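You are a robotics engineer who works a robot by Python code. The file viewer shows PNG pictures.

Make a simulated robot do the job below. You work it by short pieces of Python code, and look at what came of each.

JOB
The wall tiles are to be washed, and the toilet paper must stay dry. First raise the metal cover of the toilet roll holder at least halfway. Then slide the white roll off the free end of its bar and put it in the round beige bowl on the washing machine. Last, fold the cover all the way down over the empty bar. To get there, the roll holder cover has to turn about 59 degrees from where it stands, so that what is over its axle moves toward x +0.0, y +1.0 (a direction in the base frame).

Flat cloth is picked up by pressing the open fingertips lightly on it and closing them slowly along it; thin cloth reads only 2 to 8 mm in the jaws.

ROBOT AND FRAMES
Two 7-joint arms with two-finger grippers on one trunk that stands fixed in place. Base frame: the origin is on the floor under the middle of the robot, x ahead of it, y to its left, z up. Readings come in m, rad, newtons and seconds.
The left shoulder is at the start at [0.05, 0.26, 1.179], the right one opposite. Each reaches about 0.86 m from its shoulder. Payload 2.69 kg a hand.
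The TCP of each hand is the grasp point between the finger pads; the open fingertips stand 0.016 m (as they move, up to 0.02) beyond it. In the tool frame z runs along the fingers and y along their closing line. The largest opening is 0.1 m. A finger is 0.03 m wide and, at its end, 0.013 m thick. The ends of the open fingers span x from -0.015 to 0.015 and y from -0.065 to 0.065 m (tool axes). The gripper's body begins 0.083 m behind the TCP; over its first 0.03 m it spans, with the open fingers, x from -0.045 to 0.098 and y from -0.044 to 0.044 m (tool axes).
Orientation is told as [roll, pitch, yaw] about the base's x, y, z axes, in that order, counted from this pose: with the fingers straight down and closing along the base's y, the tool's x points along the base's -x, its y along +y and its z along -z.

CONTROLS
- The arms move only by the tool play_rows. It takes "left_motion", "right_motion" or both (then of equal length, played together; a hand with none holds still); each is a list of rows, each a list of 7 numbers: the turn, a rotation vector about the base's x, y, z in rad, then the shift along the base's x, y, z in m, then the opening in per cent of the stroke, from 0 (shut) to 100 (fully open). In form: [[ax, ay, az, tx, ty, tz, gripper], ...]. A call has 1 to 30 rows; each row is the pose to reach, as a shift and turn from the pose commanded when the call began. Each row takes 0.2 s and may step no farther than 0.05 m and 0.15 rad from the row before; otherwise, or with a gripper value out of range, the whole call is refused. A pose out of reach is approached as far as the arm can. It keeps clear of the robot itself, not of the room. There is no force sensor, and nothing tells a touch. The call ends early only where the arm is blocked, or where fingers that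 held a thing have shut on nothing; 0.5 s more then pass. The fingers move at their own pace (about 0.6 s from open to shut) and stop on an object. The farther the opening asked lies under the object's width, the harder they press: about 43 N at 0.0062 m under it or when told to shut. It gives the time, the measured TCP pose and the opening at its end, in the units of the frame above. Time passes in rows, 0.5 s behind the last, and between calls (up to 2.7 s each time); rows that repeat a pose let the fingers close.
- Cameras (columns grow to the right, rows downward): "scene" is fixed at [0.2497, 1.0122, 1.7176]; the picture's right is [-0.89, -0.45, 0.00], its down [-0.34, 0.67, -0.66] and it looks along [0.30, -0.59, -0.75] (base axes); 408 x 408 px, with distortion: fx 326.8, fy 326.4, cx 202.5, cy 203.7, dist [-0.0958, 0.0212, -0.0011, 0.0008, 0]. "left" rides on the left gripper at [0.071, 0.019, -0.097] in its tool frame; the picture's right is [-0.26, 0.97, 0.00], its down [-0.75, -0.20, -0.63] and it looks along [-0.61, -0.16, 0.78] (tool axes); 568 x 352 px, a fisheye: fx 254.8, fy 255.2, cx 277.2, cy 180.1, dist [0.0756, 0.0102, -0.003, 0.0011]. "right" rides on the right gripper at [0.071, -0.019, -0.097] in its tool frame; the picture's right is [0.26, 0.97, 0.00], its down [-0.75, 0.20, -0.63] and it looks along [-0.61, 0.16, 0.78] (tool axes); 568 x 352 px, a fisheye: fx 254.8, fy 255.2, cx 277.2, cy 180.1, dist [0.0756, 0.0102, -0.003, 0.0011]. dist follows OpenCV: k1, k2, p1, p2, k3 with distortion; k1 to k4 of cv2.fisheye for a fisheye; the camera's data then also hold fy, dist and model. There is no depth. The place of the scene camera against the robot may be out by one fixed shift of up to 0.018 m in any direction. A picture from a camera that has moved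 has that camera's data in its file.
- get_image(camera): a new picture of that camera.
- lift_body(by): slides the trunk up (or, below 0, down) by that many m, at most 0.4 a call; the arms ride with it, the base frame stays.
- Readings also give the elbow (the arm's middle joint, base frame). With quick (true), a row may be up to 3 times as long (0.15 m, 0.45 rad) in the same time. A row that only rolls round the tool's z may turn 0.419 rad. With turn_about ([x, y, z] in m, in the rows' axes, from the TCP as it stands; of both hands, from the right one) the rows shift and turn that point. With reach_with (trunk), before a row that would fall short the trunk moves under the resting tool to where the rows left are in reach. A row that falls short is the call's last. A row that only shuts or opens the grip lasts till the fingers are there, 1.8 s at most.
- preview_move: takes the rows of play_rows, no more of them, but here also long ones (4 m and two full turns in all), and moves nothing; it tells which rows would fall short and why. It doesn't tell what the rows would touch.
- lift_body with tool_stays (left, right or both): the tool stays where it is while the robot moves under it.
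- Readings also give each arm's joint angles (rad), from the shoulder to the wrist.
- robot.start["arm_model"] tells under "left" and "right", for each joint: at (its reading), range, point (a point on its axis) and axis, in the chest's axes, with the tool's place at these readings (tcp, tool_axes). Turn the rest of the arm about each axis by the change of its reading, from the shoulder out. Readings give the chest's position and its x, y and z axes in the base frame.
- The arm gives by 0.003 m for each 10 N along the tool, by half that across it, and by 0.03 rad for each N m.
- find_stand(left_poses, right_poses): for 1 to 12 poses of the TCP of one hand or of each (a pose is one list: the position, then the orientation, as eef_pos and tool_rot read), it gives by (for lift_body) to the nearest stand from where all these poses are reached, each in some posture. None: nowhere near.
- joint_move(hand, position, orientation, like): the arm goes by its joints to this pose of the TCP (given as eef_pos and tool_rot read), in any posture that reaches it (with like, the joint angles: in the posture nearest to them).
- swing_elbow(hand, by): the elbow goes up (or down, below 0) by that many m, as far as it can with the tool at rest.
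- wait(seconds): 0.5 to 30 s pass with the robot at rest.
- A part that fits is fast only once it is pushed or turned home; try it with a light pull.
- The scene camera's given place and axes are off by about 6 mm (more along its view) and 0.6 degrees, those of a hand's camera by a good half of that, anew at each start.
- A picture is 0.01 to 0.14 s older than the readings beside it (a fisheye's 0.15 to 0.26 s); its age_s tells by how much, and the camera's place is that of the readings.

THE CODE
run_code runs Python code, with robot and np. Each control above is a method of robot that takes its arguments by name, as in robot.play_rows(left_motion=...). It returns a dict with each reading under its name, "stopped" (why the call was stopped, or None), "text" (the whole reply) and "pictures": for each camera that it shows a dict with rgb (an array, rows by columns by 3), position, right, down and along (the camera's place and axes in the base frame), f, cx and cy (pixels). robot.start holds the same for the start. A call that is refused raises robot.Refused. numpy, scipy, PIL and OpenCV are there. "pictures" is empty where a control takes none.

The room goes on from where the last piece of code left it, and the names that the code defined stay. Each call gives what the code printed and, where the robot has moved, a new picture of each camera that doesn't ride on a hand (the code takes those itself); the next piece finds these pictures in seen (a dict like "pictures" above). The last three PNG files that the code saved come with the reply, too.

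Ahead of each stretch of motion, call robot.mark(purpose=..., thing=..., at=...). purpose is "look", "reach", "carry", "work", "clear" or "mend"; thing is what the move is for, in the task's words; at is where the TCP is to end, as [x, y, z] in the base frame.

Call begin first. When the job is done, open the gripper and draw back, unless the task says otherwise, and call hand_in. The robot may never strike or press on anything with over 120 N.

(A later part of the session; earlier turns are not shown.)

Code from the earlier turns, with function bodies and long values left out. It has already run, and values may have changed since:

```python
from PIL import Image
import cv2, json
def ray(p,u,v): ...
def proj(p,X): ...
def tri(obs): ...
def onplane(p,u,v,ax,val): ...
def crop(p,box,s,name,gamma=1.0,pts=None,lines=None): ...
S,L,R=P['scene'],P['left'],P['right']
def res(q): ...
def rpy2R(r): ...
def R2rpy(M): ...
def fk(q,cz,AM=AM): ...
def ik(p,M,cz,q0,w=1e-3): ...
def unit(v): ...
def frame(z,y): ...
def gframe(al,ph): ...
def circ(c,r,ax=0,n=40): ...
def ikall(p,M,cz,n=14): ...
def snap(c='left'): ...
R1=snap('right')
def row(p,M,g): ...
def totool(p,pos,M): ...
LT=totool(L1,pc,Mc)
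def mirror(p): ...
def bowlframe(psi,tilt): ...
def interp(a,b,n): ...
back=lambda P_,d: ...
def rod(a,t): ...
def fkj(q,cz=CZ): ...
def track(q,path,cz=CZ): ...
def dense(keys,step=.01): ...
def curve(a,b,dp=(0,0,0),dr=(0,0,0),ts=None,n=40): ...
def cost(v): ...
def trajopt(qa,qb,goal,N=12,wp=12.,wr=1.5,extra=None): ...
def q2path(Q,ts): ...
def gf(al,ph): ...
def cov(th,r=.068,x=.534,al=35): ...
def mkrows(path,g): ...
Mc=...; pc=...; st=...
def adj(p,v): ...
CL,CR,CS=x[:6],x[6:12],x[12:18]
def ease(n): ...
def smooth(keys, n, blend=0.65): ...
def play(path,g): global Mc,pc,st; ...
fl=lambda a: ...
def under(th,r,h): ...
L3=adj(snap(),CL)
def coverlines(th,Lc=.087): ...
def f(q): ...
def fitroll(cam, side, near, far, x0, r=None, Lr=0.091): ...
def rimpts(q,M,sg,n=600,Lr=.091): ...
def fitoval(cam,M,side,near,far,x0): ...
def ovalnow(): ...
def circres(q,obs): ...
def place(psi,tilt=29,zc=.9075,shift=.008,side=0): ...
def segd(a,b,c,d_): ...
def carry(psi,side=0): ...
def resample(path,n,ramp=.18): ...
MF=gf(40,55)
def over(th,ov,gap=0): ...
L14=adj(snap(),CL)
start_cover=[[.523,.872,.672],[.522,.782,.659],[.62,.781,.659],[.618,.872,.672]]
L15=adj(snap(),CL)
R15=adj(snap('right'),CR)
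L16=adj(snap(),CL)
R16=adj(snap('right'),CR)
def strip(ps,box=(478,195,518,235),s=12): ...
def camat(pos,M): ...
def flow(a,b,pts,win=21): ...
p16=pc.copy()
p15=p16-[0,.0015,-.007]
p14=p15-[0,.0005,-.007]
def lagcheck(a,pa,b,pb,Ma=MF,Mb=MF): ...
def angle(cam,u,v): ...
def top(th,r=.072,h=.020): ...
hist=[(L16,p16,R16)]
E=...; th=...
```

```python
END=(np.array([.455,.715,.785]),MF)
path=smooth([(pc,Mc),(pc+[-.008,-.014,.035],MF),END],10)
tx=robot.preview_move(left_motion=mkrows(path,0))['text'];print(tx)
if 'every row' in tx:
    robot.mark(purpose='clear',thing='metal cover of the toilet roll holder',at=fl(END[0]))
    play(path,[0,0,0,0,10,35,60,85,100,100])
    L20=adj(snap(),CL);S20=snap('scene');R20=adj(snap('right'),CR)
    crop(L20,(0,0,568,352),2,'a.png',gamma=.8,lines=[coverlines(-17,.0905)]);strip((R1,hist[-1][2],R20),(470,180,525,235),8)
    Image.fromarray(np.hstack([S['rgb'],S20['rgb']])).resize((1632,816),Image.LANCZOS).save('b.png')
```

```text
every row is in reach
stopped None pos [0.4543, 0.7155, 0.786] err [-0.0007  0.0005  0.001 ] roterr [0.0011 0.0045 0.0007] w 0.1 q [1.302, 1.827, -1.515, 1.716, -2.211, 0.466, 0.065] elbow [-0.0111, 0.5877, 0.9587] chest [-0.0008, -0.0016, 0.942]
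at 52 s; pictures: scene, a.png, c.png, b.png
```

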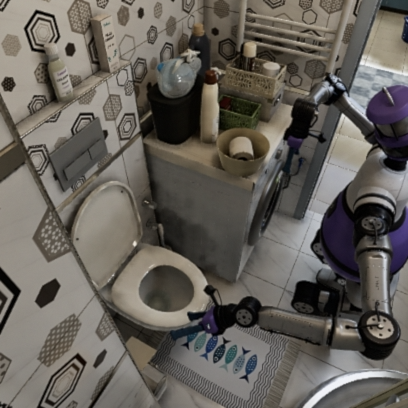

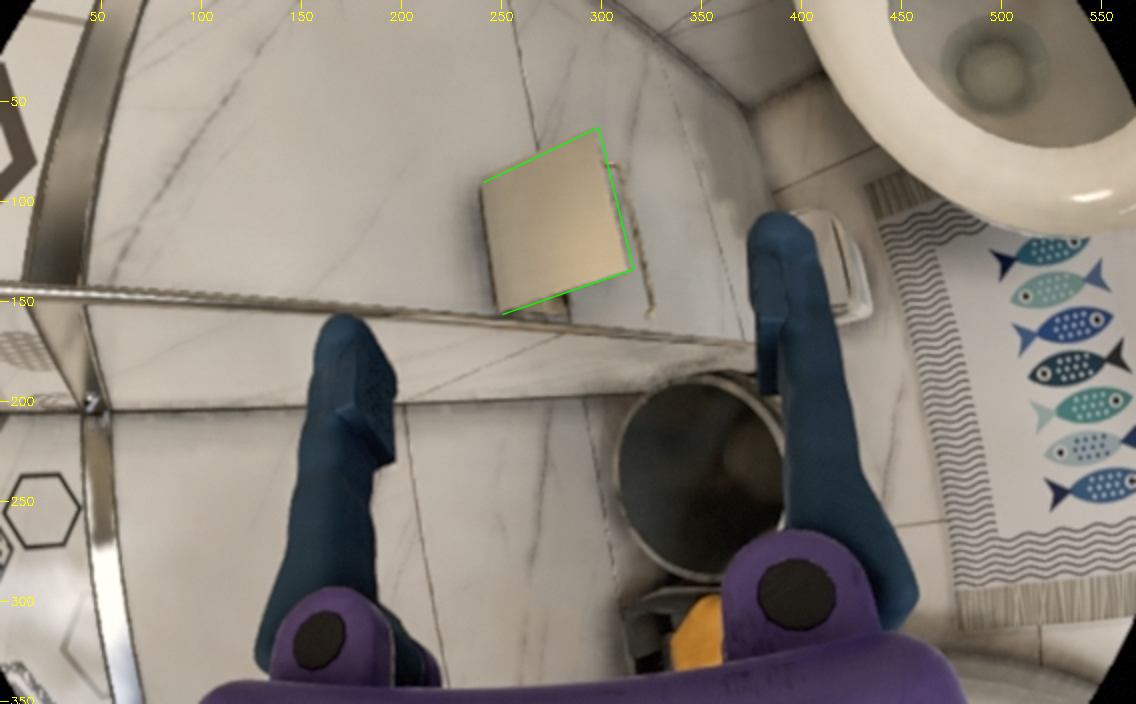

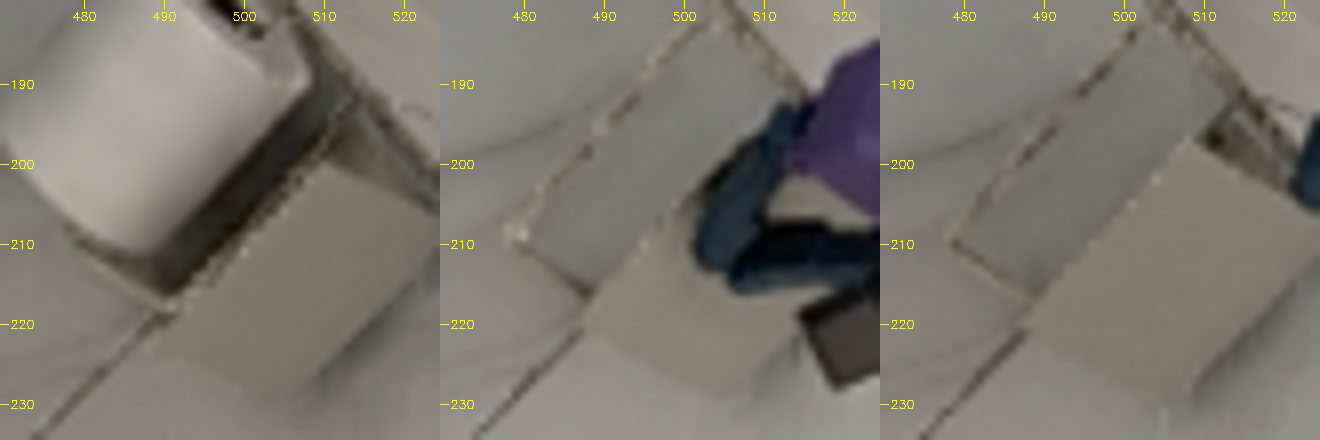

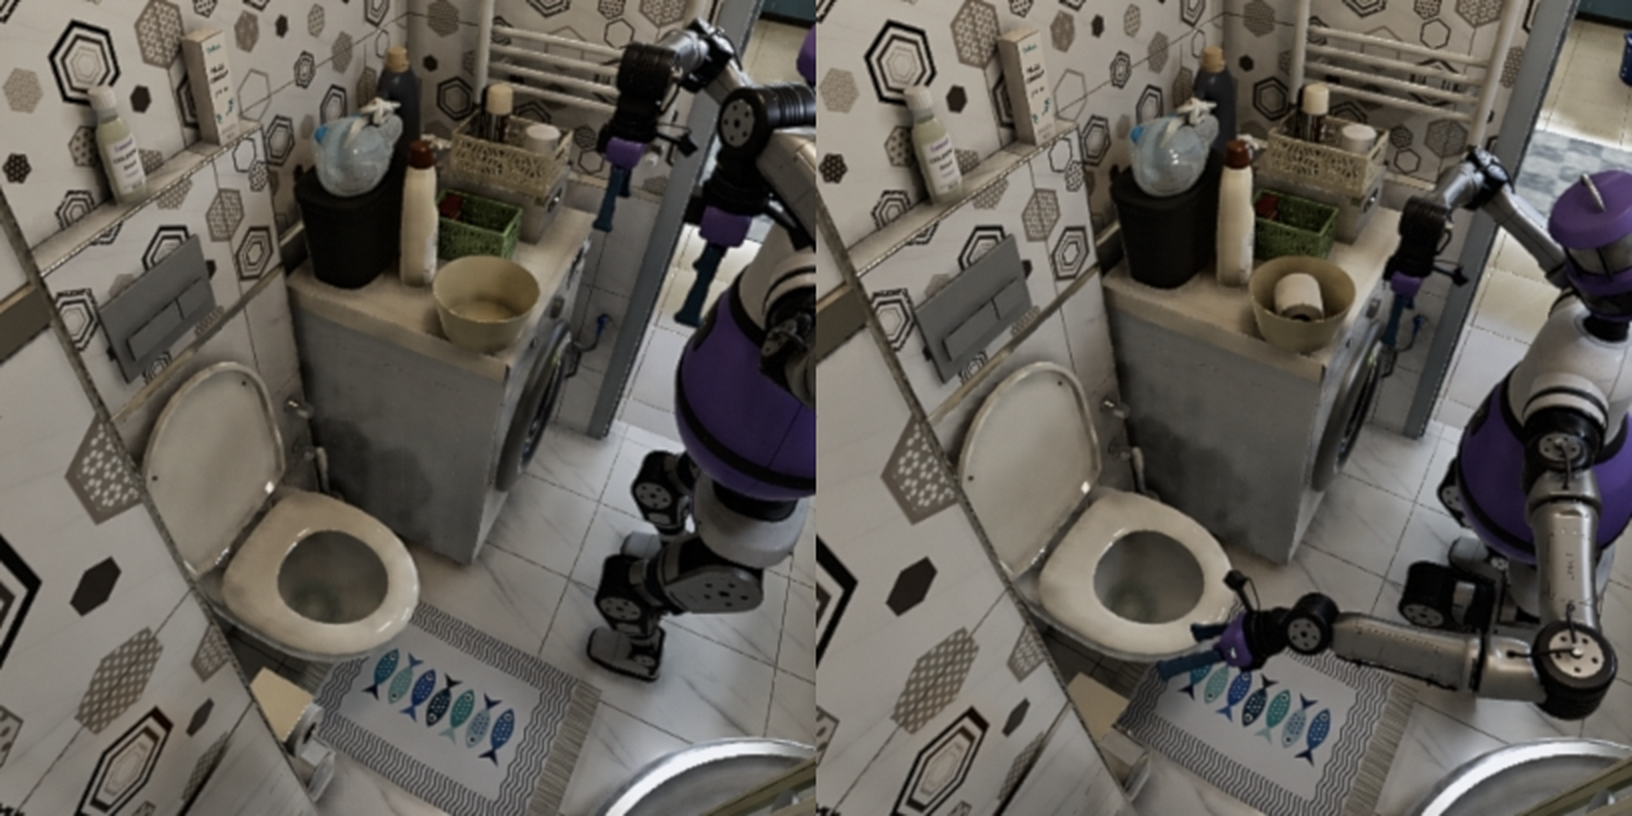

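Request:
hand_in()

```text
Handed in.
```

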